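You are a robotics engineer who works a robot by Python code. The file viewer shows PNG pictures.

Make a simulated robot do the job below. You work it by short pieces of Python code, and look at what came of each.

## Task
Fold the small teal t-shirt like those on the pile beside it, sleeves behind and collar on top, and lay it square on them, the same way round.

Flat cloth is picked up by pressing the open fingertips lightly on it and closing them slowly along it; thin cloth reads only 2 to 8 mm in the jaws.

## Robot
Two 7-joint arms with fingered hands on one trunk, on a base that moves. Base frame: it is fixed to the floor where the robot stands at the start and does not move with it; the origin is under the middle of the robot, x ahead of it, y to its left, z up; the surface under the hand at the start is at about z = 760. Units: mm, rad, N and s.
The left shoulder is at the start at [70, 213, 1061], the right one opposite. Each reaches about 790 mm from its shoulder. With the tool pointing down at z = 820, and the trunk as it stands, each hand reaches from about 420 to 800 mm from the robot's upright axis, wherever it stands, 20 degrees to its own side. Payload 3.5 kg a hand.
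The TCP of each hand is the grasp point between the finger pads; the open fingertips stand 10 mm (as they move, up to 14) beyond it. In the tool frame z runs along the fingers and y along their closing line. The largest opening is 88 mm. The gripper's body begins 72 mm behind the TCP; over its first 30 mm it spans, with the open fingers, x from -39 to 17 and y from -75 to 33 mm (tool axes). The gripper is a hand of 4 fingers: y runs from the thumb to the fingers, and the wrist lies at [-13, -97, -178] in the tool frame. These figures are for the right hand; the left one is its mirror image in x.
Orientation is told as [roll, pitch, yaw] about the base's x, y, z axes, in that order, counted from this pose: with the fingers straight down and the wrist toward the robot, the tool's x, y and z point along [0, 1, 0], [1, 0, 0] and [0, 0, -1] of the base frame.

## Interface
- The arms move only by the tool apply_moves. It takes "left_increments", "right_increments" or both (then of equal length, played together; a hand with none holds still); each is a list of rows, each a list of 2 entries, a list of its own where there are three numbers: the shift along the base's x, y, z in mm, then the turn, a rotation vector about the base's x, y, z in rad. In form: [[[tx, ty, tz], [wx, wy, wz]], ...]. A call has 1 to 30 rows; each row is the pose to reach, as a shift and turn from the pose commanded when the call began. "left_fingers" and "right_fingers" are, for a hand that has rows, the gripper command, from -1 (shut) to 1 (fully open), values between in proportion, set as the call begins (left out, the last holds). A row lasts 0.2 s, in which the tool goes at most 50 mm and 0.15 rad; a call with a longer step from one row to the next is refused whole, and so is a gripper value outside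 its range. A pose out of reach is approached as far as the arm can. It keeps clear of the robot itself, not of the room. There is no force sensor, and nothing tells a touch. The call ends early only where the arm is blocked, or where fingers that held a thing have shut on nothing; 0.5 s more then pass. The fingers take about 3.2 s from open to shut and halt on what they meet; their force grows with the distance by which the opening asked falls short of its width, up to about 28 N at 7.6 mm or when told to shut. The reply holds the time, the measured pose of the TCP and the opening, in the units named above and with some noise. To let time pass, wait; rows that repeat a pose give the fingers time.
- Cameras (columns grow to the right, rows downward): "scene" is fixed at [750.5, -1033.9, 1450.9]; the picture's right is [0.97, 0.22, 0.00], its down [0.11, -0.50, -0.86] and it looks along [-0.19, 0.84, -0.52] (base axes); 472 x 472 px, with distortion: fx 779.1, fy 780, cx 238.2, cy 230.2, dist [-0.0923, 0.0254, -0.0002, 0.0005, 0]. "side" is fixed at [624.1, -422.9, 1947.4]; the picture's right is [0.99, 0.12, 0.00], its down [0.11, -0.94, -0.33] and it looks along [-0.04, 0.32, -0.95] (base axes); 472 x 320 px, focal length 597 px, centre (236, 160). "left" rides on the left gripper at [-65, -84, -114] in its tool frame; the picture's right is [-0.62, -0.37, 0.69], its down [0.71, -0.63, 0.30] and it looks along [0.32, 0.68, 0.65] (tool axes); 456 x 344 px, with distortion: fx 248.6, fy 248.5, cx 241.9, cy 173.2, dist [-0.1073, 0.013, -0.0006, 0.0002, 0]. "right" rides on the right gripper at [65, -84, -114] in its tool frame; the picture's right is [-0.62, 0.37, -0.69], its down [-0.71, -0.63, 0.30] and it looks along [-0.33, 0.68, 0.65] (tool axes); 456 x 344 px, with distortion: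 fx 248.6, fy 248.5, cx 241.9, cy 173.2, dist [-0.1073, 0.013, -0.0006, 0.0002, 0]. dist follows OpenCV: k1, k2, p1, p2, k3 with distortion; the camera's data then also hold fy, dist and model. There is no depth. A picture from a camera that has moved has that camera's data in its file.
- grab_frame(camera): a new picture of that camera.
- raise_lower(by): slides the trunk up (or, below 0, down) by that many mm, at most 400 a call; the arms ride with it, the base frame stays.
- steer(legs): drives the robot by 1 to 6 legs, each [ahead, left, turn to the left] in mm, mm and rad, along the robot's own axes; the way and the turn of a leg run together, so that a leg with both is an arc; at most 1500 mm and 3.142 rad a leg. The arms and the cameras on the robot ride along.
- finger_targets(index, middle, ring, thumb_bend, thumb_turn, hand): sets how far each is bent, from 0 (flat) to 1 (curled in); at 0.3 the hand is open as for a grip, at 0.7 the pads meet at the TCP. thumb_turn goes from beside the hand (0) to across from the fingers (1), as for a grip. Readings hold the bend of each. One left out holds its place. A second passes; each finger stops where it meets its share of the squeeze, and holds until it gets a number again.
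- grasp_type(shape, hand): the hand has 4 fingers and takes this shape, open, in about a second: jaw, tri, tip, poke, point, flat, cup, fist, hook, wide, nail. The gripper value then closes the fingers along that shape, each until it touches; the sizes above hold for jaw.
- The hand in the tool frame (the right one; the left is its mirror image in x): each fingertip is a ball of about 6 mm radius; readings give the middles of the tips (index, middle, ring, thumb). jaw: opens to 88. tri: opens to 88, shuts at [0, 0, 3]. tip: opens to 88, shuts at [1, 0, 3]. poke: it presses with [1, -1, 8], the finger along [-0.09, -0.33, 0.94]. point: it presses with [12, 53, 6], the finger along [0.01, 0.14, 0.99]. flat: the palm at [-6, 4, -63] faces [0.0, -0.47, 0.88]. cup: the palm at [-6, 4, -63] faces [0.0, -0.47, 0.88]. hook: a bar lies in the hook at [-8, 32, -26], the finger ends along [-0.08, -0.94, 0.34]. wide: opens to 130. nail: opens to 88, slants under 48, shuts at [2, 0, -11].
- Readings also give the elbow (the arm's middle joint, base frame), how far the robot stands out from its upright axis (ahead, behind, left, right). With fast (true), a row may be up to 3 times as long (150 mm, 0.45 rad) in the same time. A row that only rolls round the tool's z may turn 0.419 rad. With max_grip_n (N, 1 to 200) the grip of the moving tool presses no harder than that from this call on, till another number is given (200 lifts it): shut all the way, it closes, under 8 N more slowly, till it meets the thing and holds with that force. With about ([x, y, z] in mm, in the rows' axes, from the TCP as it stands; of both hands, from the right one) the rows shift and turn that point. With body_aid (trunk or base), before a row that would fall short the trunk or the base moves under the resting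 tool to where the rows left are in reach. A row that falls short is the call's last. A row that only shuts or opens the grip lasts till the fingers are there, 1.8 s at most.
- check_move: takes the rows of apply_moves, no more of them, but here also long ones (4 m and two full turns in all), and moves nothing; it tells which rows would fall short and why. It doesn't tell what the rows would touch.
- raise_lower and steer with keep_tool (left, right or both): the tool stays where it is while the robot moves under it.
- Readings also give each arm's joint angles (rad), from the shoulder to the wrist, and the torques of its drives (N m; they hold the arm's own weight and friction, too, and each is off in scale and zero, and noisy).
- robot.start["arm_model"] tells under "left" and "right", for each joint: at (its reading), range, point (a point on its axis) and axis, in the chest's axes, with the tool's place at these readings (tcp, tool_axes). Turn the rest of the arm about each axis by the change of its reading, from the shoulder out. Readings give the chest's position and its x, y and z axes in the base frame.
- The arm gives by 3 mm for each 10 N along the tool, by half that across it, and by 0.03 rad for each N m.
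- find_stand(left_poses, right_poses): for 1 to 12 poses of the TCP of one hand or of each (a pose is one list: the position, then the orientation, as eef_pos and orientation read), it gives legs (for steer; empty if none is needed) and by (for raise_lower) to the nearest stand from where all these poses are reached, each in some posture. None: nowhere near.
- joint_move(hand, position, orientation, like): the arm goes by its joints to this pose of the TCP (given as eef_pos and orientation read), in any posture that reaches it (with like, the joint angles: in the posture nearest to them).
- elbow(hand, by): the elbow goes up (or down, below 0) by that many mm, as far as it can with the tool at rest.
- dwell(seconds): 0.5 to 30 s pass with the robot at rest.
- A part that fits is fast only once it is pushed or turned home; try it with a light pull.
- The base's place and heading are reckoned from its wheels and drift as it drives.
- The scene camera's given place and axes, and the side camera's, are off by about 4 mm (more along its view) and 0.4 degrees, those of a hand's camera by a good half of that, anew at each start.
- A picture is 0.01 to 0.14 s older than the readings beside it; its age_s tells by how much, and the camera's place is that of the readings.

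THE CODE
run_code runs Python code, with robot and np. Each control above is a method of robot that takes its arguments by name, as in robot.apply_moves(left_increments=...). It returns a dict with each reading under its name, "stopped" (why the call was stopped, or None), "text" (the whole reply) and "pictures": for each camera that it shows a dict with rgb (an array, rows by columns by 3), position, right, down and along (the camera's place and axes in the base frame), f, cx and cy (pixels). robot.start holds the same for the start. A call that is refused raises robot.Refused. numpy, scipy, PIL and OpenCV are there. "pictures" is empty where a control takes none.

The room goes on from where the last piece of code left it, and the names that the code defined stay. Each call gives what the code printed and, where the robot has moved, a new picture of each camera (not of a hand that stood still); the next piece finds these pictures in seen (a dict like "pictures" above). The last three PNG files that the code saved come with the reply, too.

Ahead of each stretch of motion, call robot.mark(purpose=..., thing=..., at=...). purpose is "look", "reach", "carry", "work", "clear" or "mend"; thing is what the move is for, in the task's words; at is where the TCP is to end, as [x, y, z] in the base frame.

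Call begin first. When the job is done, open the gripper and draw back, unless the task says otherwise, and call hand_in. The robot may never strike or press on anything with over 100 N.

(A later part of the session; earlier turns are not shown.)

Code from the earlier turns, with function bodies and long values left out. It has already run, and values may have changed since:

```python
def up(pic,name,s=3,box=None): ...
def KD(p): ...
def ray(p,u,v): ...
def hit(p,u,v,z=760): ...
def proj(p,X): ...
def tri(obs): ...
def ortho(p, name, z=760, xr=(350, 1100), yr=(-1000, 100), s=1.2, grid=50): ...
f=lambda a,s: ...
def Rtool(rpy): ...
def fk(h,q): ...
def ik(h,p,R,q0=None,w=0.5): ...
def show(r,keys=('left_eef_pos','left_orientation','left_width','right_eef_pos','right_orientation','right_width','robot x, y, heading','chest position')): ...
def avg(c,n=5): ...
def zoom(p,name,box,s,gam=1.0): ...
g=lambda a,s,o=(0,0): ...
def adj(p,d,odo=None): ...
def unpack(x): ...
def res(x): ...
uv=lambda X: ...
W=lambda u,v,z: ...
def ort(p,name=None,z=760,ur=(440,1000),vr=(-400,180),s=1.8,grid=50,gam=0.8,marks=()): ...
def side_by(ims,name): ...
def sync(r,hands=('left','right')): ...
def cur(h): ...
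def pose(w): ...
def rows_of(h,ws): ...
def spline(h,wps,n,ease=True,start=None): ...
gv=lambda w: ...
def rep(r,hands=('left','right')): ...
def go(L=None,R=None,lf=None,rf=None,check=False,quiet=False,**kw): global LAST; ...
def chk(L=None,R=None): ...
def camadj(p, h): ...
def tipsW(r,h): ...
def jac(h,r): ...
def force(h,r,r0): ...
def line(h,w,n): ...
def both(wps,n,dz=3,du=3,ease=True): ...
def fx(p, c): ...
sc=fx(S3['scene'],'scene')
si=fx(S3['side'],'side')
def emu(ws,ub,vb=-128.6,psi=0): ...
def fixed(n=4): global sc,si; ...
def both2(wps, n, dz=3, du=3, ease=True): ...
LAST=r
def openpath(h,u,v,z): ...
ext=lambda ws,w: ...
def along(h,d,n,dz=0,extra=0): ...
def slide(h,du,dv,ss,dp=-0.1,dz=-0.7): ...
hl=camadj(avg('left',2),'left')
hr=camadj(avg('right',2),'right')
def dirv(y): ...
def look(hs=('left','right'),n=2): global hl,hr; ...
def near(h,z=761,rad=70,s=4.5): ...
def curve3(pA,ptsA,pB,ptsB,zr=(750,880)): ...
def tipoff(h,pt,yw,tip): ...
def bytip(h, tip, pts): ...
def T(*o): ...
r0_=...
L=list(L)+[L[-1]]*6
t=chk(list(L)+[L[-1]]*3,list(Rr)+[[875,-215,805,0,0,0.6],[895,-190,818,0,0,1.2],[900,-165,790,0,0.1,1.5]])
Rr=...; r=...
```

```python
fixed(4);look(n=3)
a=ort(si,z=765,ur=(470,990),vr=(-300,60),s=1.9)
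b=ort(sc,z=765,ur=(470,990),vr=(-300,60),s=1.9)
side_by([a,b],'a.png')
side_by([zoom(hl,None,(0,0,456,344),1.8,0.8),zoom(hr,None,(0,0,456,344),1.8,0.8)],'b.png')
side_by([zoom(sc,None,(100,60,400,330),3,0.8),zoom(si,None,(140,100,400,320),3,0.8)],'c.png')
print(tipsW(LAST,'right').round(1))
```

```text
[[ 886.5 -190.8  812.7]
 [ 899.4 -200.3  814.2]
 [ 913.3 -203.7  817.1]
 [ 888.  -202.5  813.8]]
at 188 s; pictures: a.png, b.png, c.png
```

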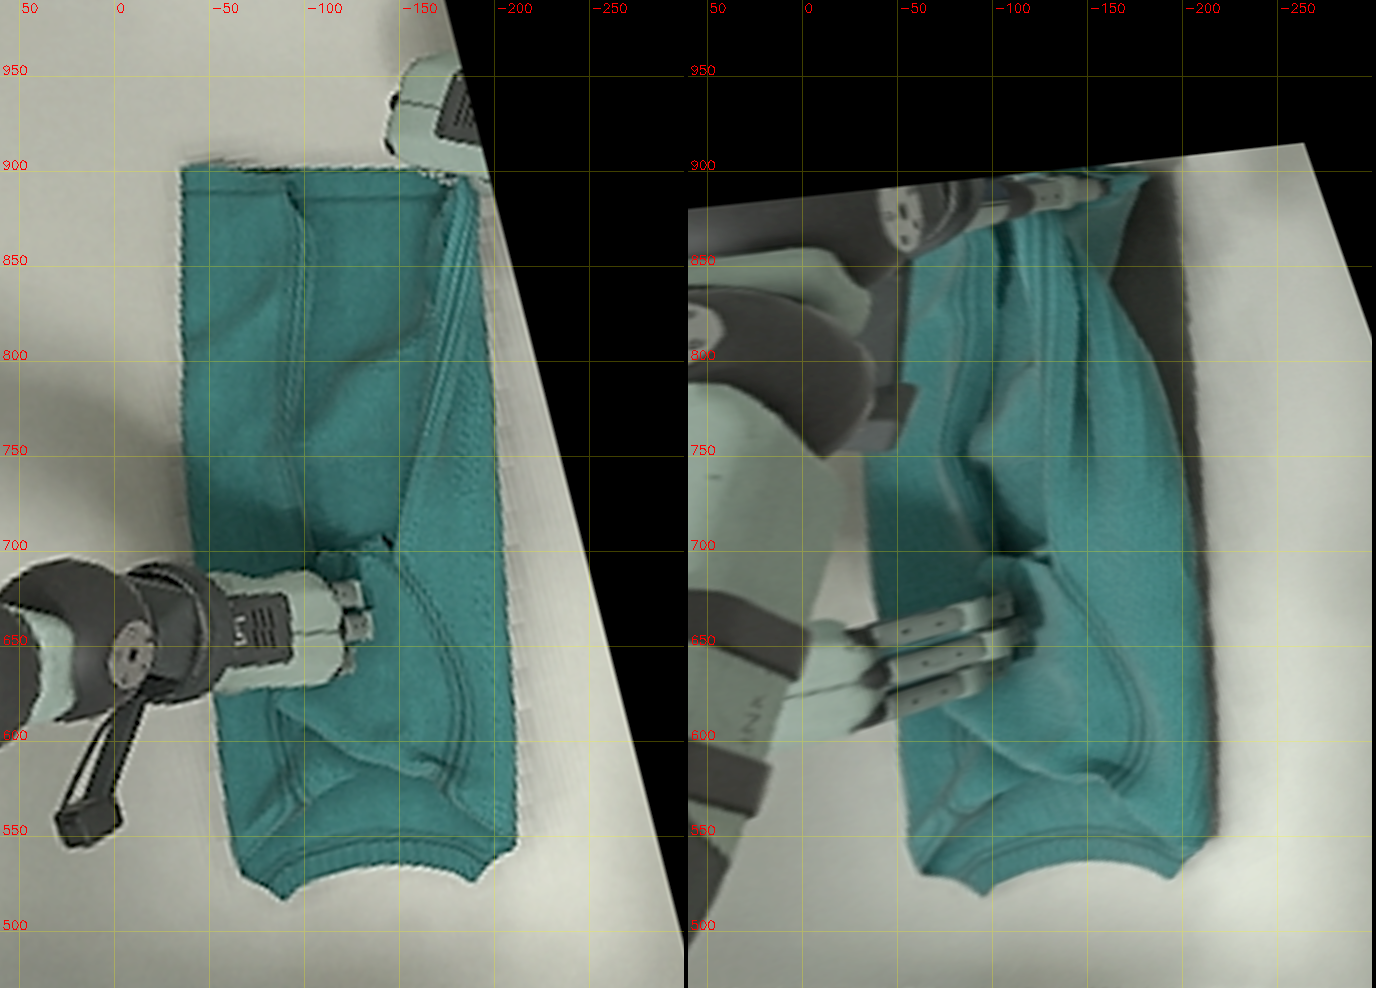

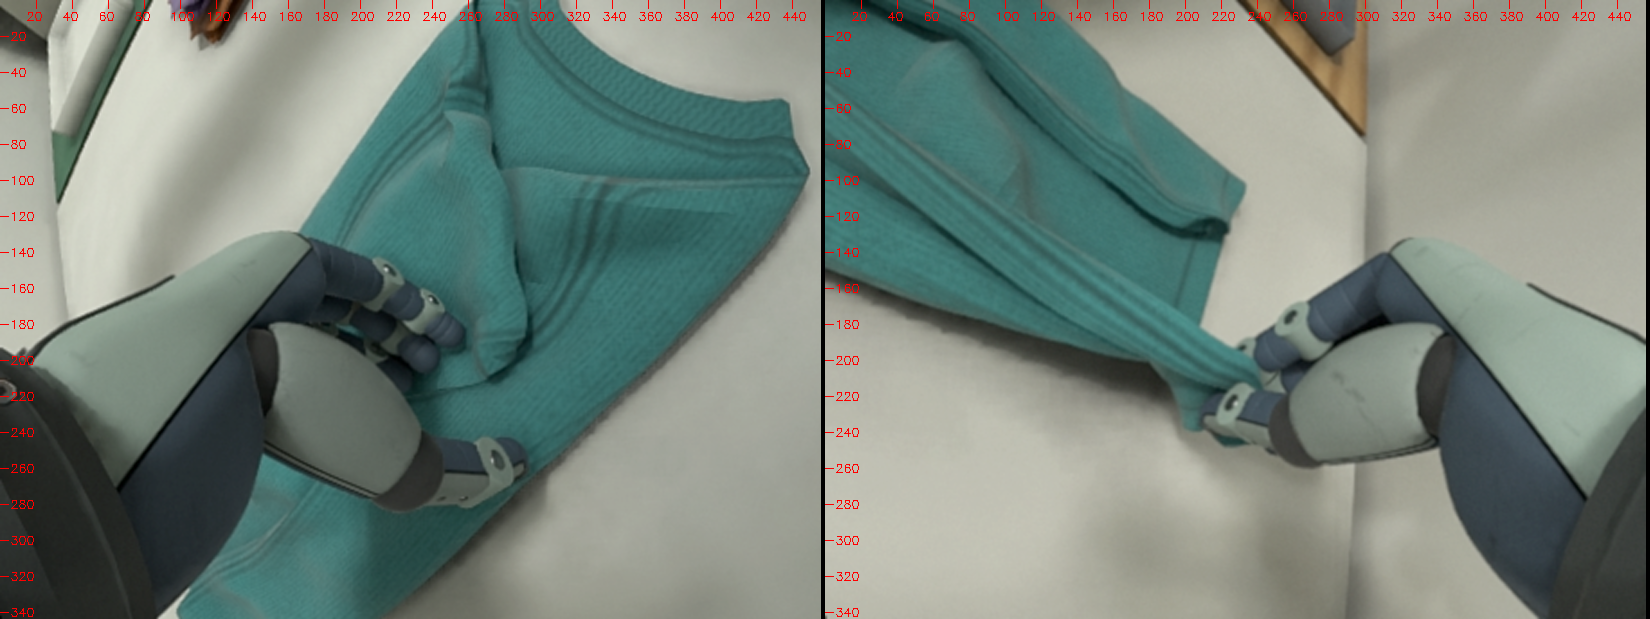

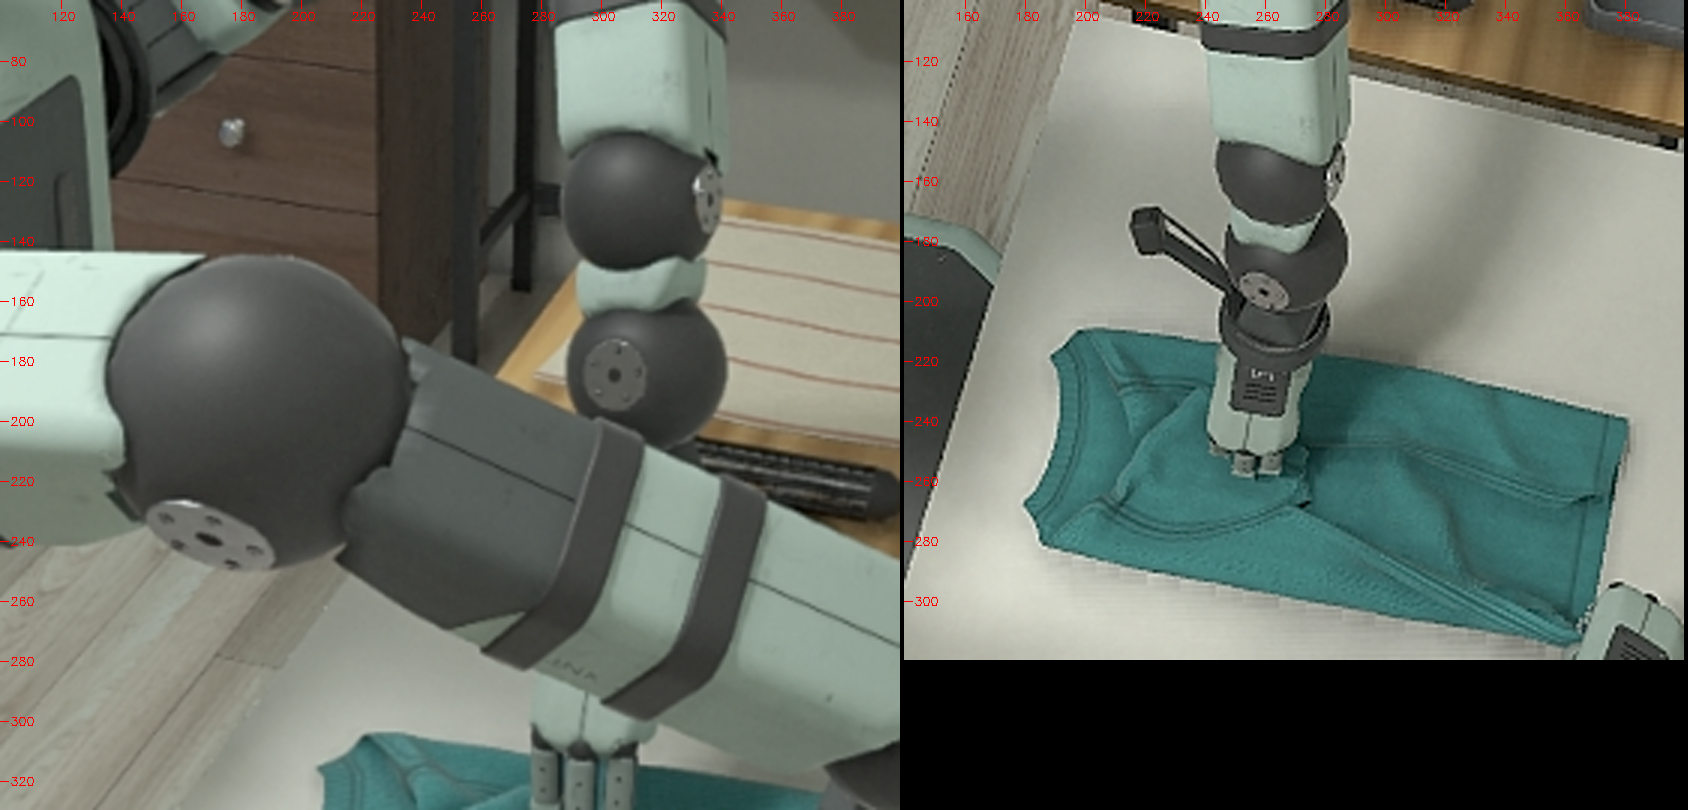

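```python
robot.mark(purpose="work",thing="right hem corner of the teal t-shirt",at=W(903,-163,784).tolist())
Rr=spline('right',[[902,-188,812,0,0,1.35],[904,-174,798,0,0,1.45],[903,-163,784,0,0,1.5]],8)
print(chk(None,Rr))
r=go(None,Rr)
fixed(3);look(('right',),3)
a=ort(si,z=765,ur=(670,990),vr=(-300,20),s=2.5)
b=ort(hr,z=765,ur=(670,990),vr=(-300,20),s=2.5,marks=tipsW(LAST,'right')[:,:2])
side_by([a,b],'a.png')
zoom(hr,'b.png',(0,0,456,344),3,0.8)
print(tipsW(LAST,'right').round(1))
```

```text
every row is in reach
t 191.0 stopped: None chest z 1060.3
  right meas [ 901.1 -162.6  784.7] [ 0.002 -0.003  1.497] err [-1.9  0.4  0.7] w 0.0 tq [17.6, 0.15, 1.84, -4.76, -0.63, -0.01, -0.03] 
     tips [[6.2, 2.5, 4.3], [-9.0, -2.5, 2.8], [-23.2, -1.4, -0.1], [1.2, -8.1, 3.2]] bend [0.69, 0.72, 0.72, 0.7, 1.0]
[[ 895.1 -159.6  780.4]
 [ 909.9 -165.8  781.9]
 [ 924.2 -165.7  784.7]
 [ 899.3 -170.6  781.5]]
at 191 s; pictures: scene, right, side, a.png, b.png
```

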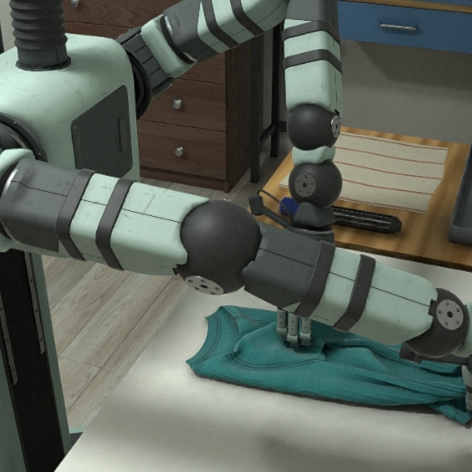

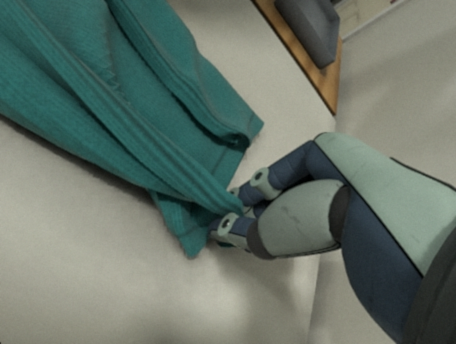

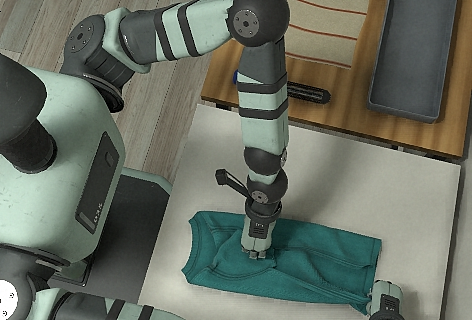

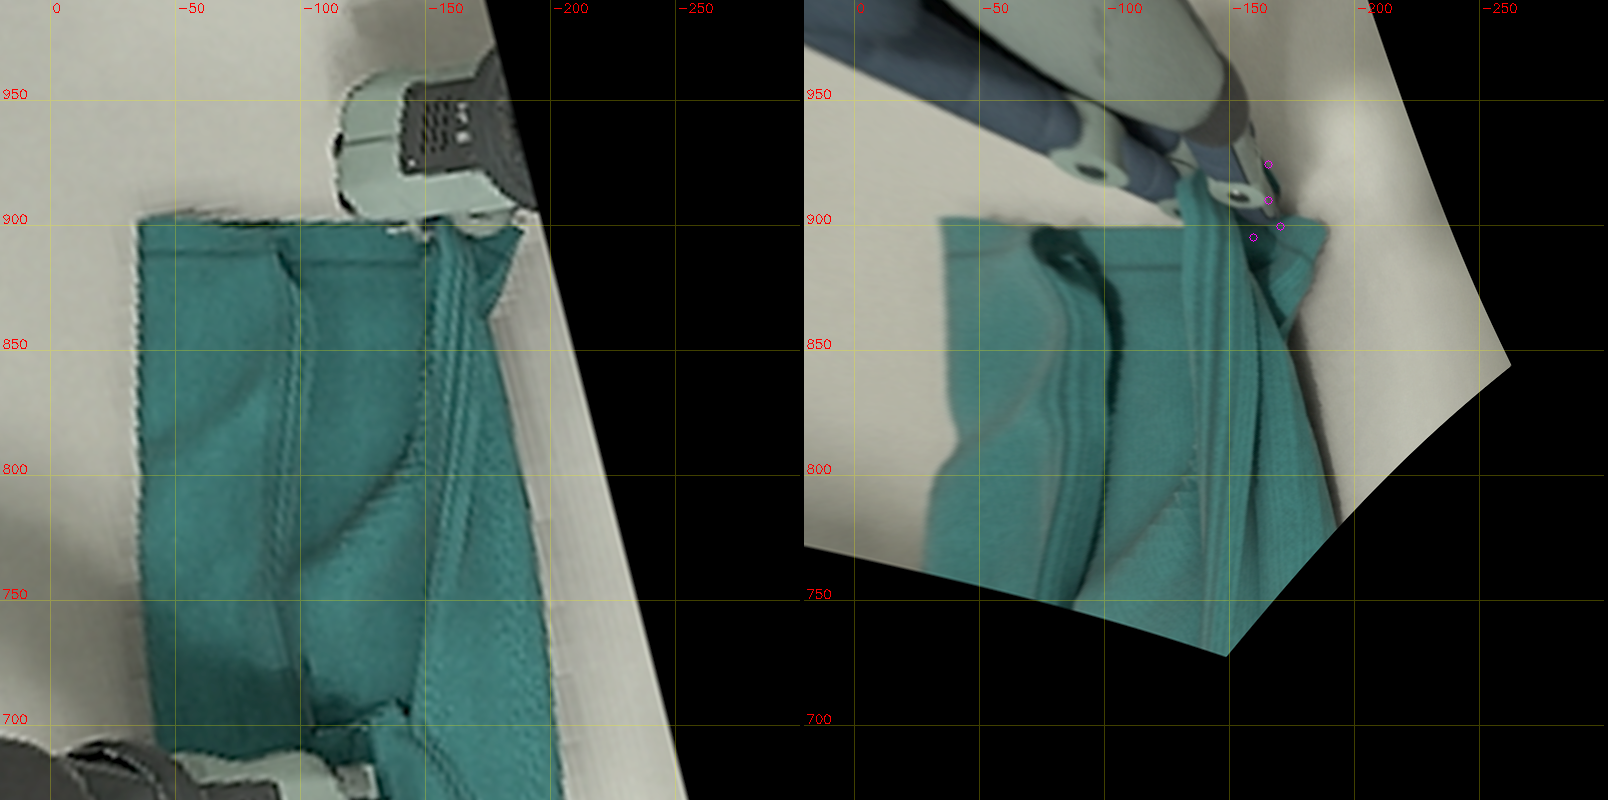

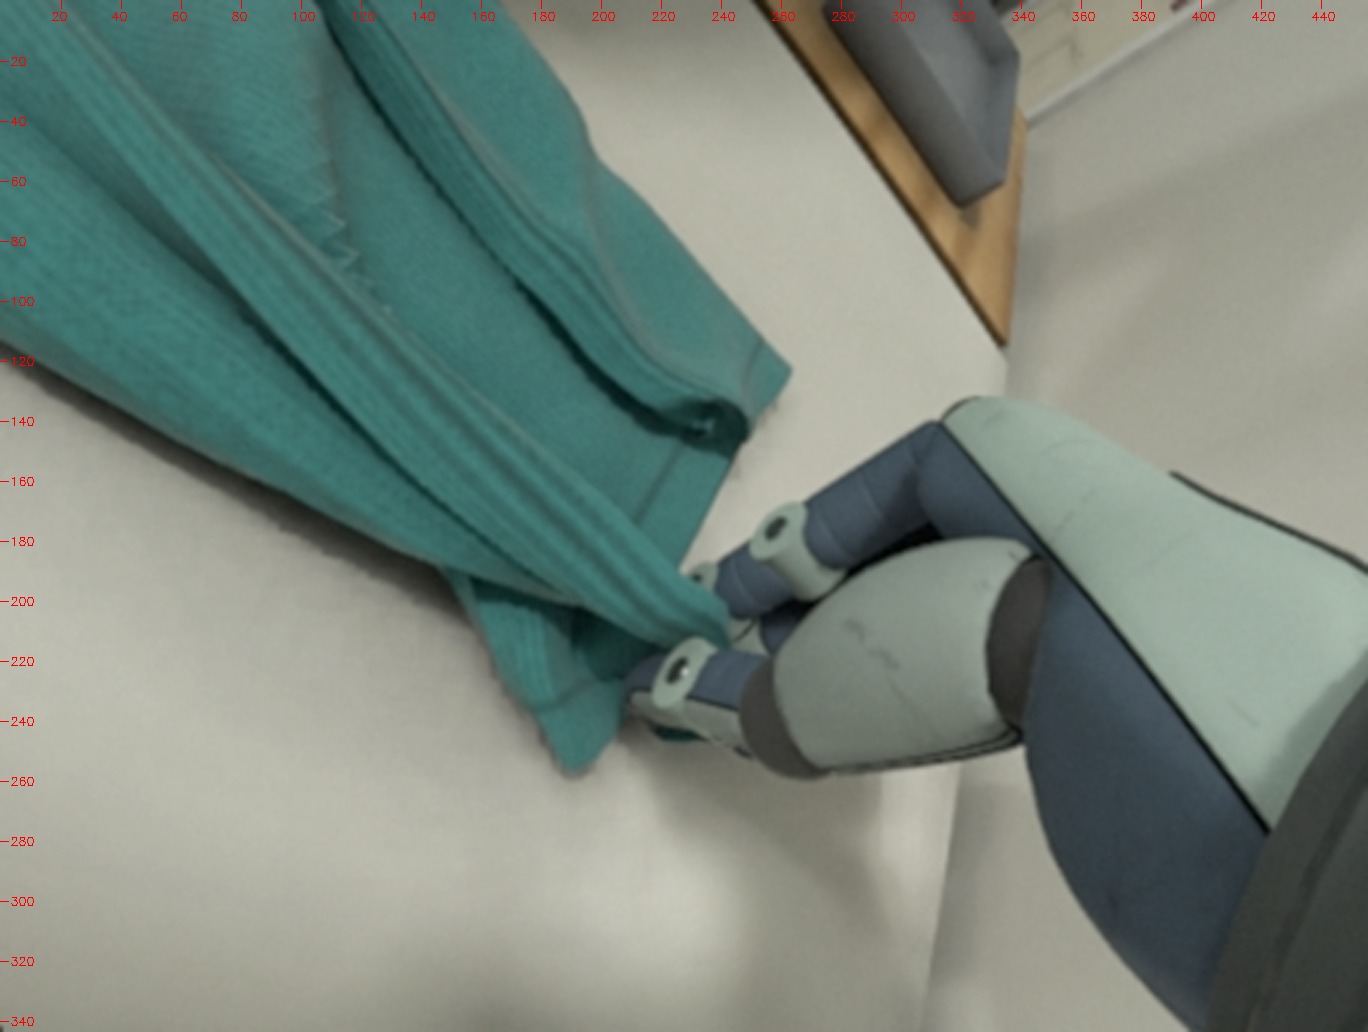

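```python
side_by([zoom(sc,None,(340,330,472,450),6,0.8),zoom(si,None,(300,230,410,320),7,0.8)],'c.png')
zoom(hr,'b.png',(110,140,290,280),7,0.7)
```

```text
at 191 s; pictures: c.png, b.png
```

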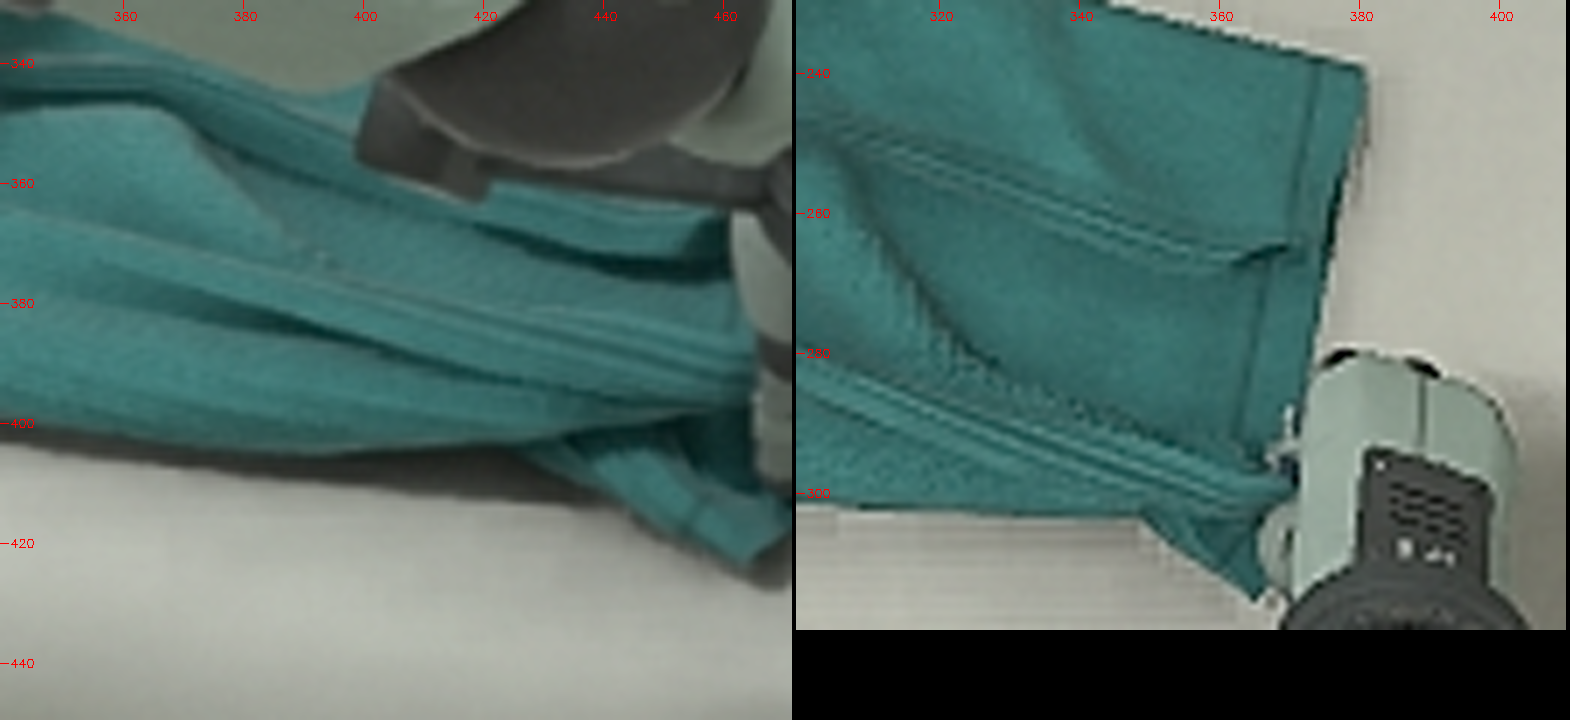

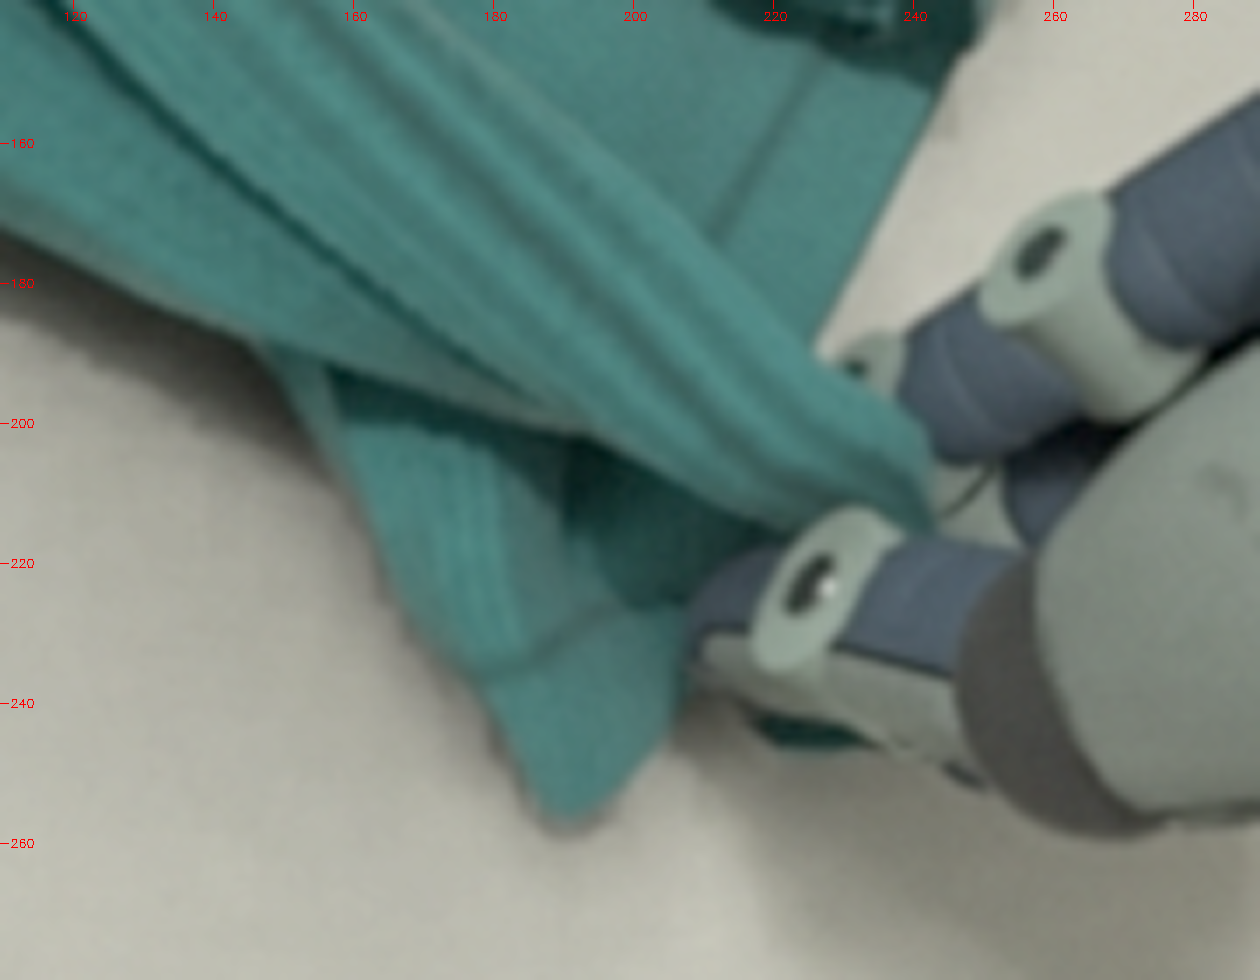

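```python
robot.mark(purpose="work",thing="right hem corner of the teal t-shirt",at=W(904,-146,782).tolist())
Rr=spline('right',[[904,-146,782,0,-0.2,1.5]],5)
print(chk(None,Rr))
r=go(None,Rr)
fixed(3);look(('right',),3)
a=ort(si,z=765,ur=(670,990),vr=(-300,20),s=2.5)
b=ort(hr,z=765,ur=(670,990),vr=(-300,20),s=2.5,marks=tipsW(LAST,'right')[:,:2])
side_by([a,b],'a.png')
zoom(hr,'b.png',(60,80,330,300),5,0.7)
print(tipsW(LAST,'right').round(1))
```

```text
every row is in reach
t 192.6 stopped: None chest z 1060.3
  right meas [ 901.7 -146.1  782.8] [-0.    -0.206  1.498] err [-2.3 -0.1  0.8] w 0.0 tq [18.07, 0.38, 2.13, -3.73, -0.85, 0.16, 0.01] 
     tips [[6.2, 2.5, 4.3], [-9.0, -2.5, 2.8], [-23.2, -1.4, -0.1], [1.2, -8.1, 3.2]] bend [0.69, 0.72, 0.72, 0.7, 1.0]
[[ 895.7 -142.3  779.1]
 [ 910.5 -148.6  779.5]
 [ 924.7 -149.2  782.6]
 [ 899.9 -153.3  778. ]]
at 193 s; pictures: scene, right, side, a.png, b.png
```

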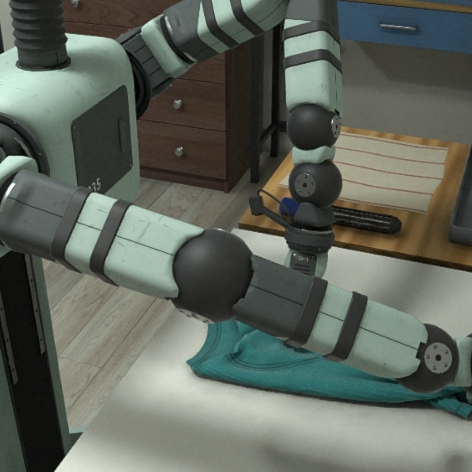

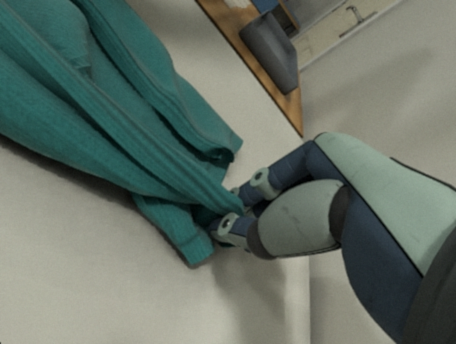

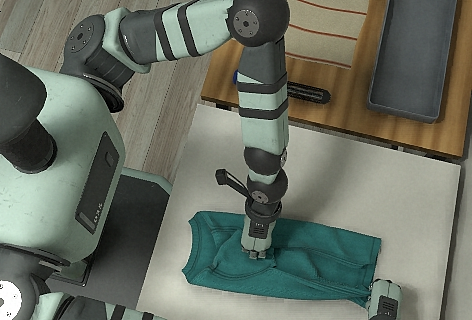

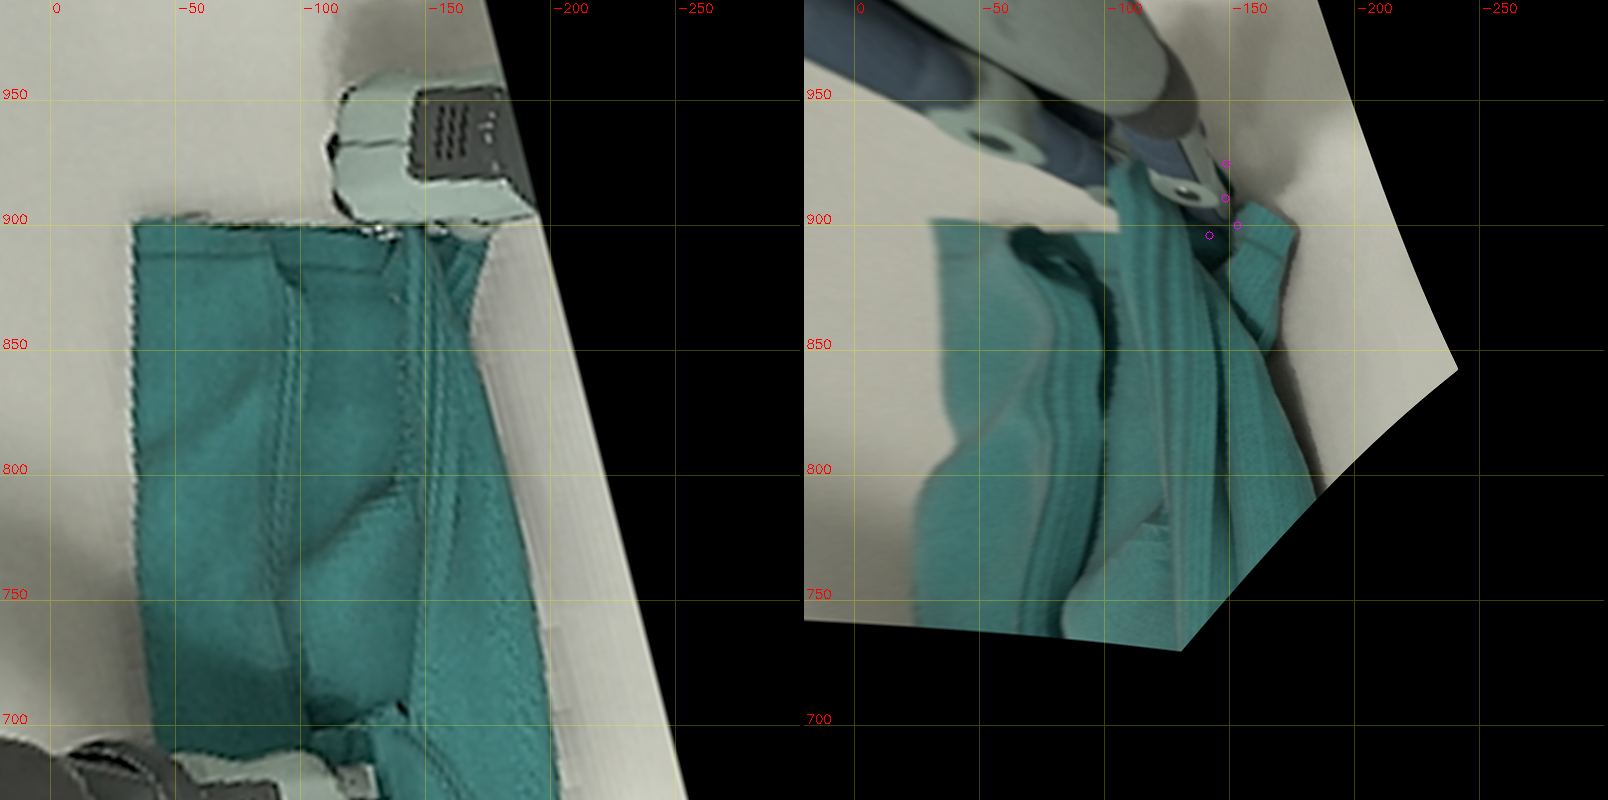

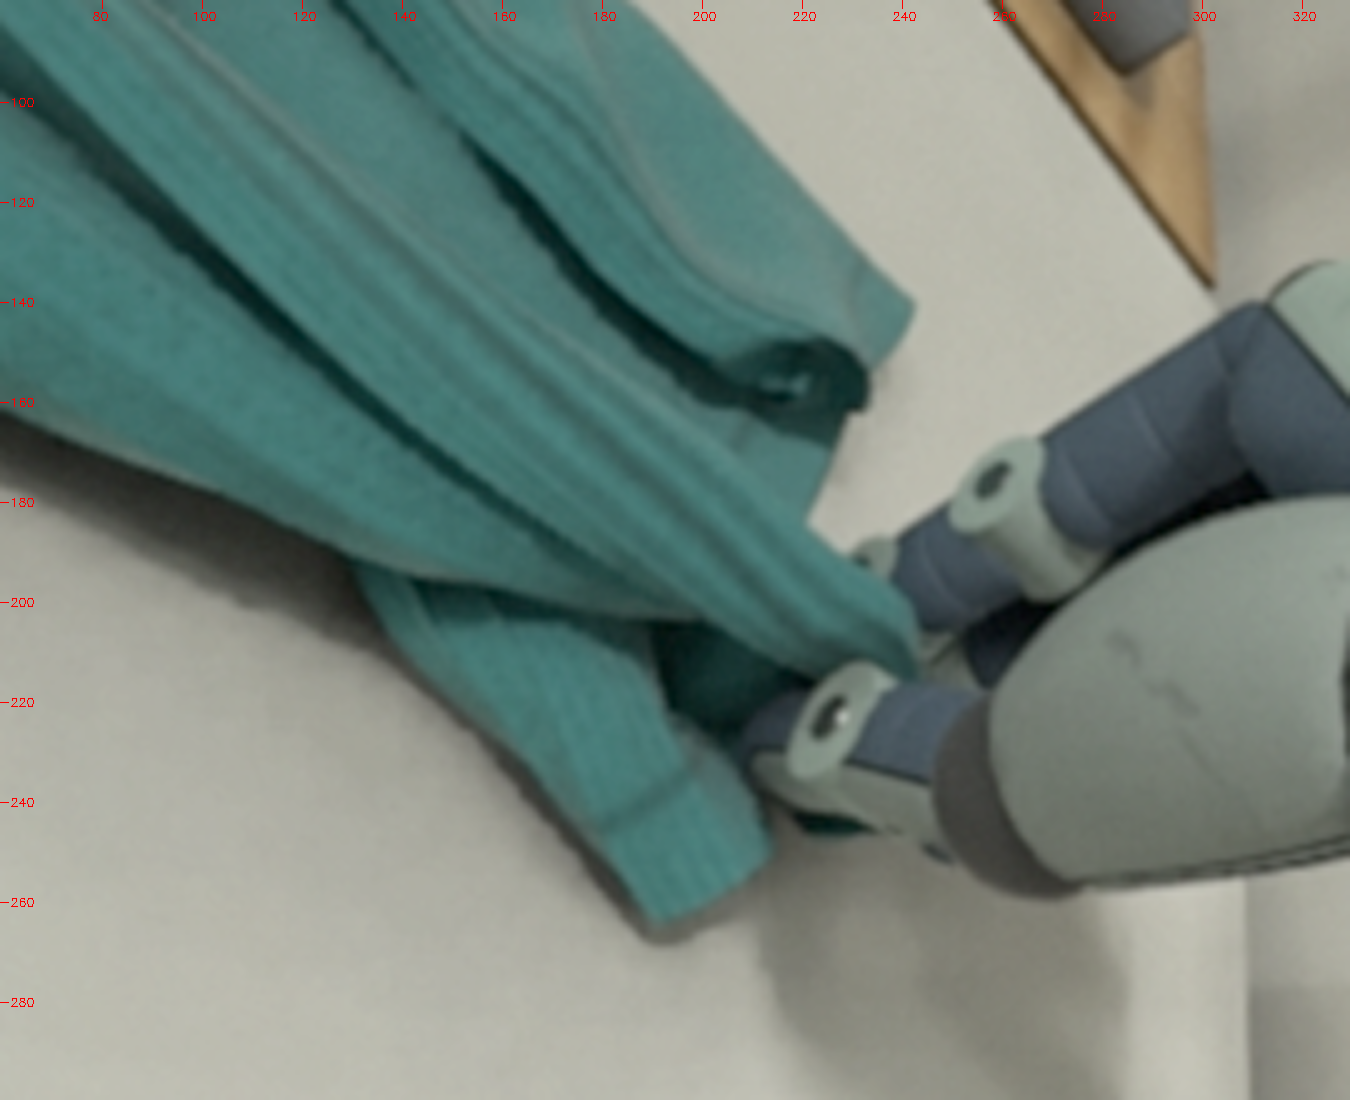

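```python
robot.mark(purpose="clear",thing="right hem corner of the teal t-shirt",at=W(904,-147,786).tolist())
Rr=line('right',[904,-147,786,0,-0.2,1.5],7)
r=go(None,Rr,rf=gv(36))
fixed(3);look(('right',),3)
a=ort(si,z=765,ur=(670,990),vr=(-300,20),s=2.5)
b=ort(hr,z=765,ur=(670,990),vr=(-300,20),s=2.5,marks=tipsW(LAST,'right')[:,:2])
side_by([a,b],'a.png')
zoom(hr,'b.png',(60,80,330,300),5,0.7)
print(tipsW(LAST,'right').round(1))
```

```text
t 195.2 stopped: None chest z 1060.3
  right meas [ 902.1 -146.7  787.3] [-0.001 -0.204  1.499] err [-1.9  0.3  1.3] w 35.8 tq [17.85, 0.32, 2.18, -3.76, -0.81, 0.09, 0.01] 
     tips [[4.8, 24.6, 2.5], [-9.3, 23.6, 4.3], [-23.1, 25.2, -0.1], [0.2, -24.5, 1.9]] bend [0.54, 0.54, 0.54, 0.55, 1.0]
[[ 899.  -121.9  789.8]
 [ 913.1 -123.5  787.9]
 [ 926.9 -123.8  792.5]
 [ 900.2 -170.3  780.5]]
at 195 s; pictures: scene, right, side, a.png, b.png
```

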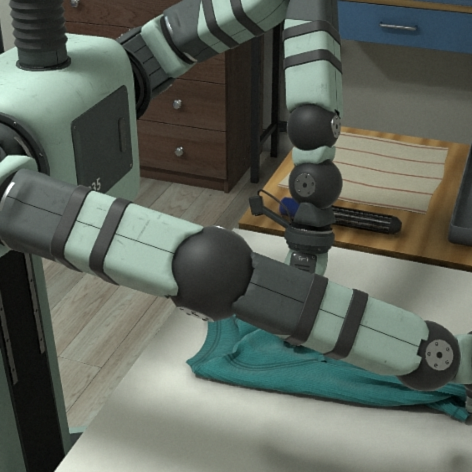

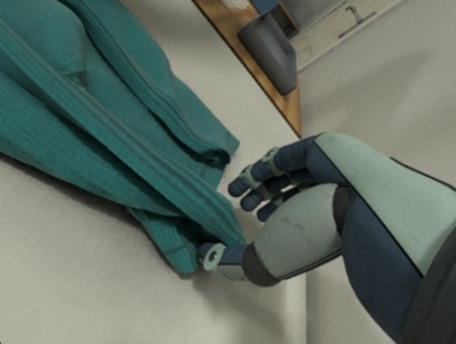

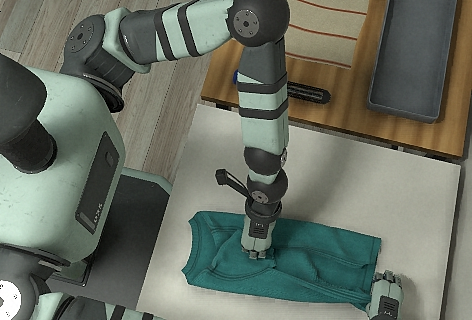

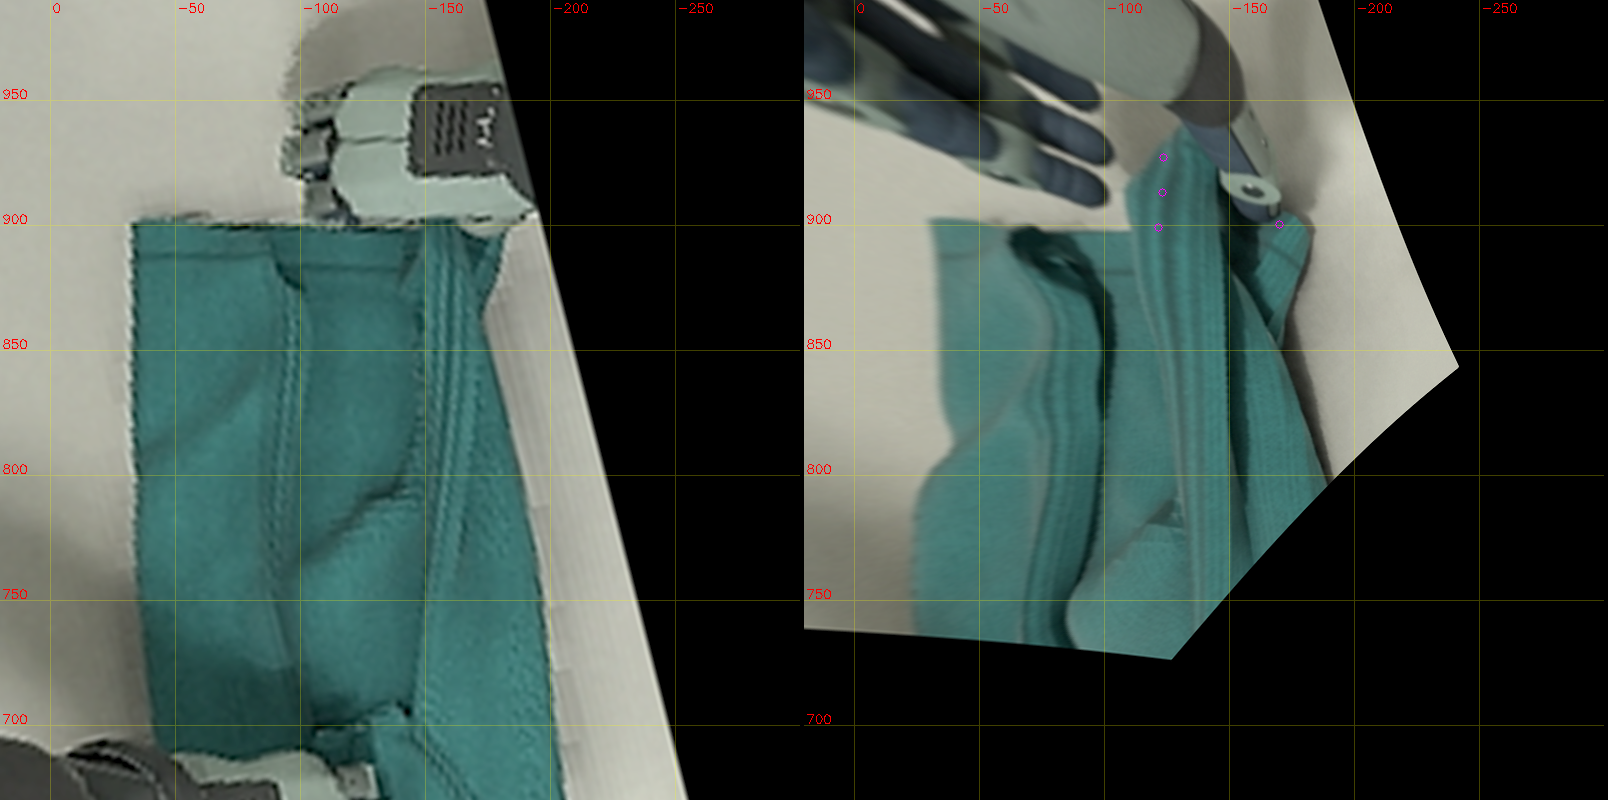

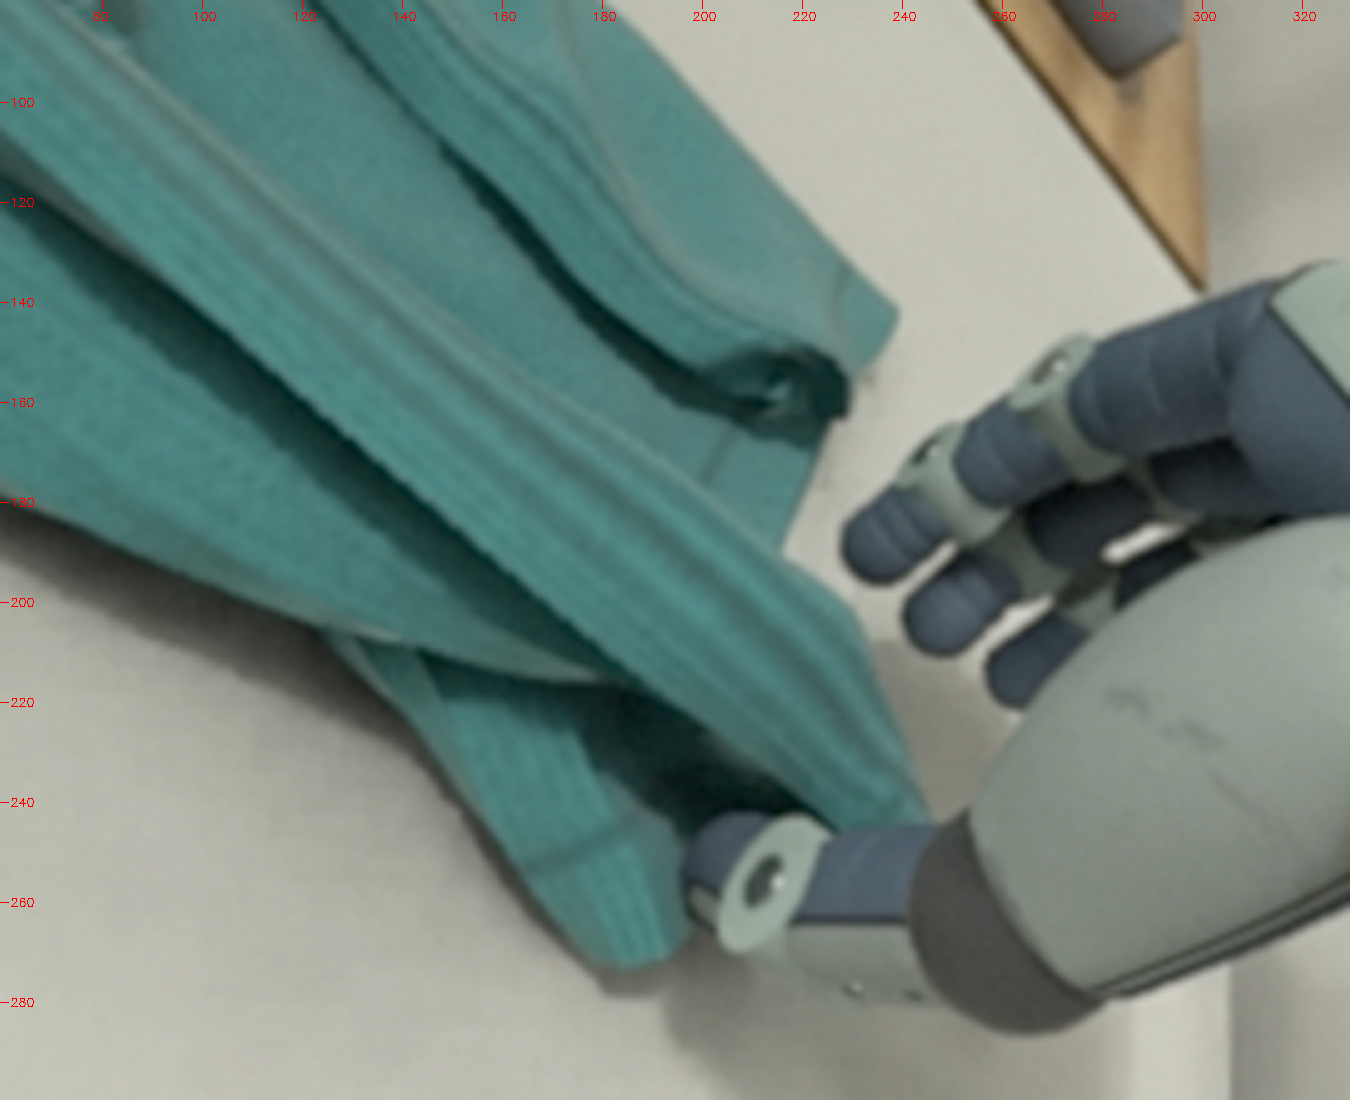

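```python
robot.mark(purpose="work",thing="right flap edge of the teal t-shirt",at=W(895,-100,800).tolist())
thc=[0,-24.5,2]
wp=bytip('right',thc,[[893,-162,782,-0.3,1.5],[889,-145,782,-0.36,1.5],[889,-126,782,-0.36,1.5]])
Rr=spline('right',wp,9)
print(np.round(wp,1));print(chk(None,Rr))
r=go(None,Rr)
fixed(3);look(('right',),3)
a=ort(si,z=765,ur=(670,990),vr=(-300,20),s=2.5)
b=ort(hr,z=765,ur=(670,990),vr=(-300,20),s=2.5,marks=tipsW(LAST,'right')[:,:2])
side_by([a,b],'a.png')
zoom(hr,'b.png',(40,80,330,320),4.5,0.7)
print(tipsW(LAST,'right').round(1))
```

```text
[[ 894.6 -139.2  791.2    0.    -0.3    1.5]
 [ 890.6 -122.8  792.5    0.    -0.4    1.5]
 [ 890.6 -103.8  792.5    0.    -0.4    1.5]]
every row is in reach
t 197.5 stopped: None chest z 1060.3
  right meas [ 888.4 -103.5  793.8] [ 0.003 -0.363  1.499] err [-2.1  0.4  1.3] w 35.8 tq [16.98, -0.2, 3.32, -3.51, -0.85, 0.0, -0.05] 
     tips [[4.8, 24.6, 2.5], [-9.3, 23.6, 4.3], [-23.1, 25.2, -0.1], [0.2, -24.5, 1.9]] bend [0.54, 0.54, 0.54, 0.55, 1.0]
[[ 885.4  -79.3  800.2]
 [ 899.4  -80.6  798.1]
 [ 913.2  -81.6  802.8]
 [ 886.6 -125.6  783.3]]
at 197 s; pictures: scene, right, side, a.png, b.png
```

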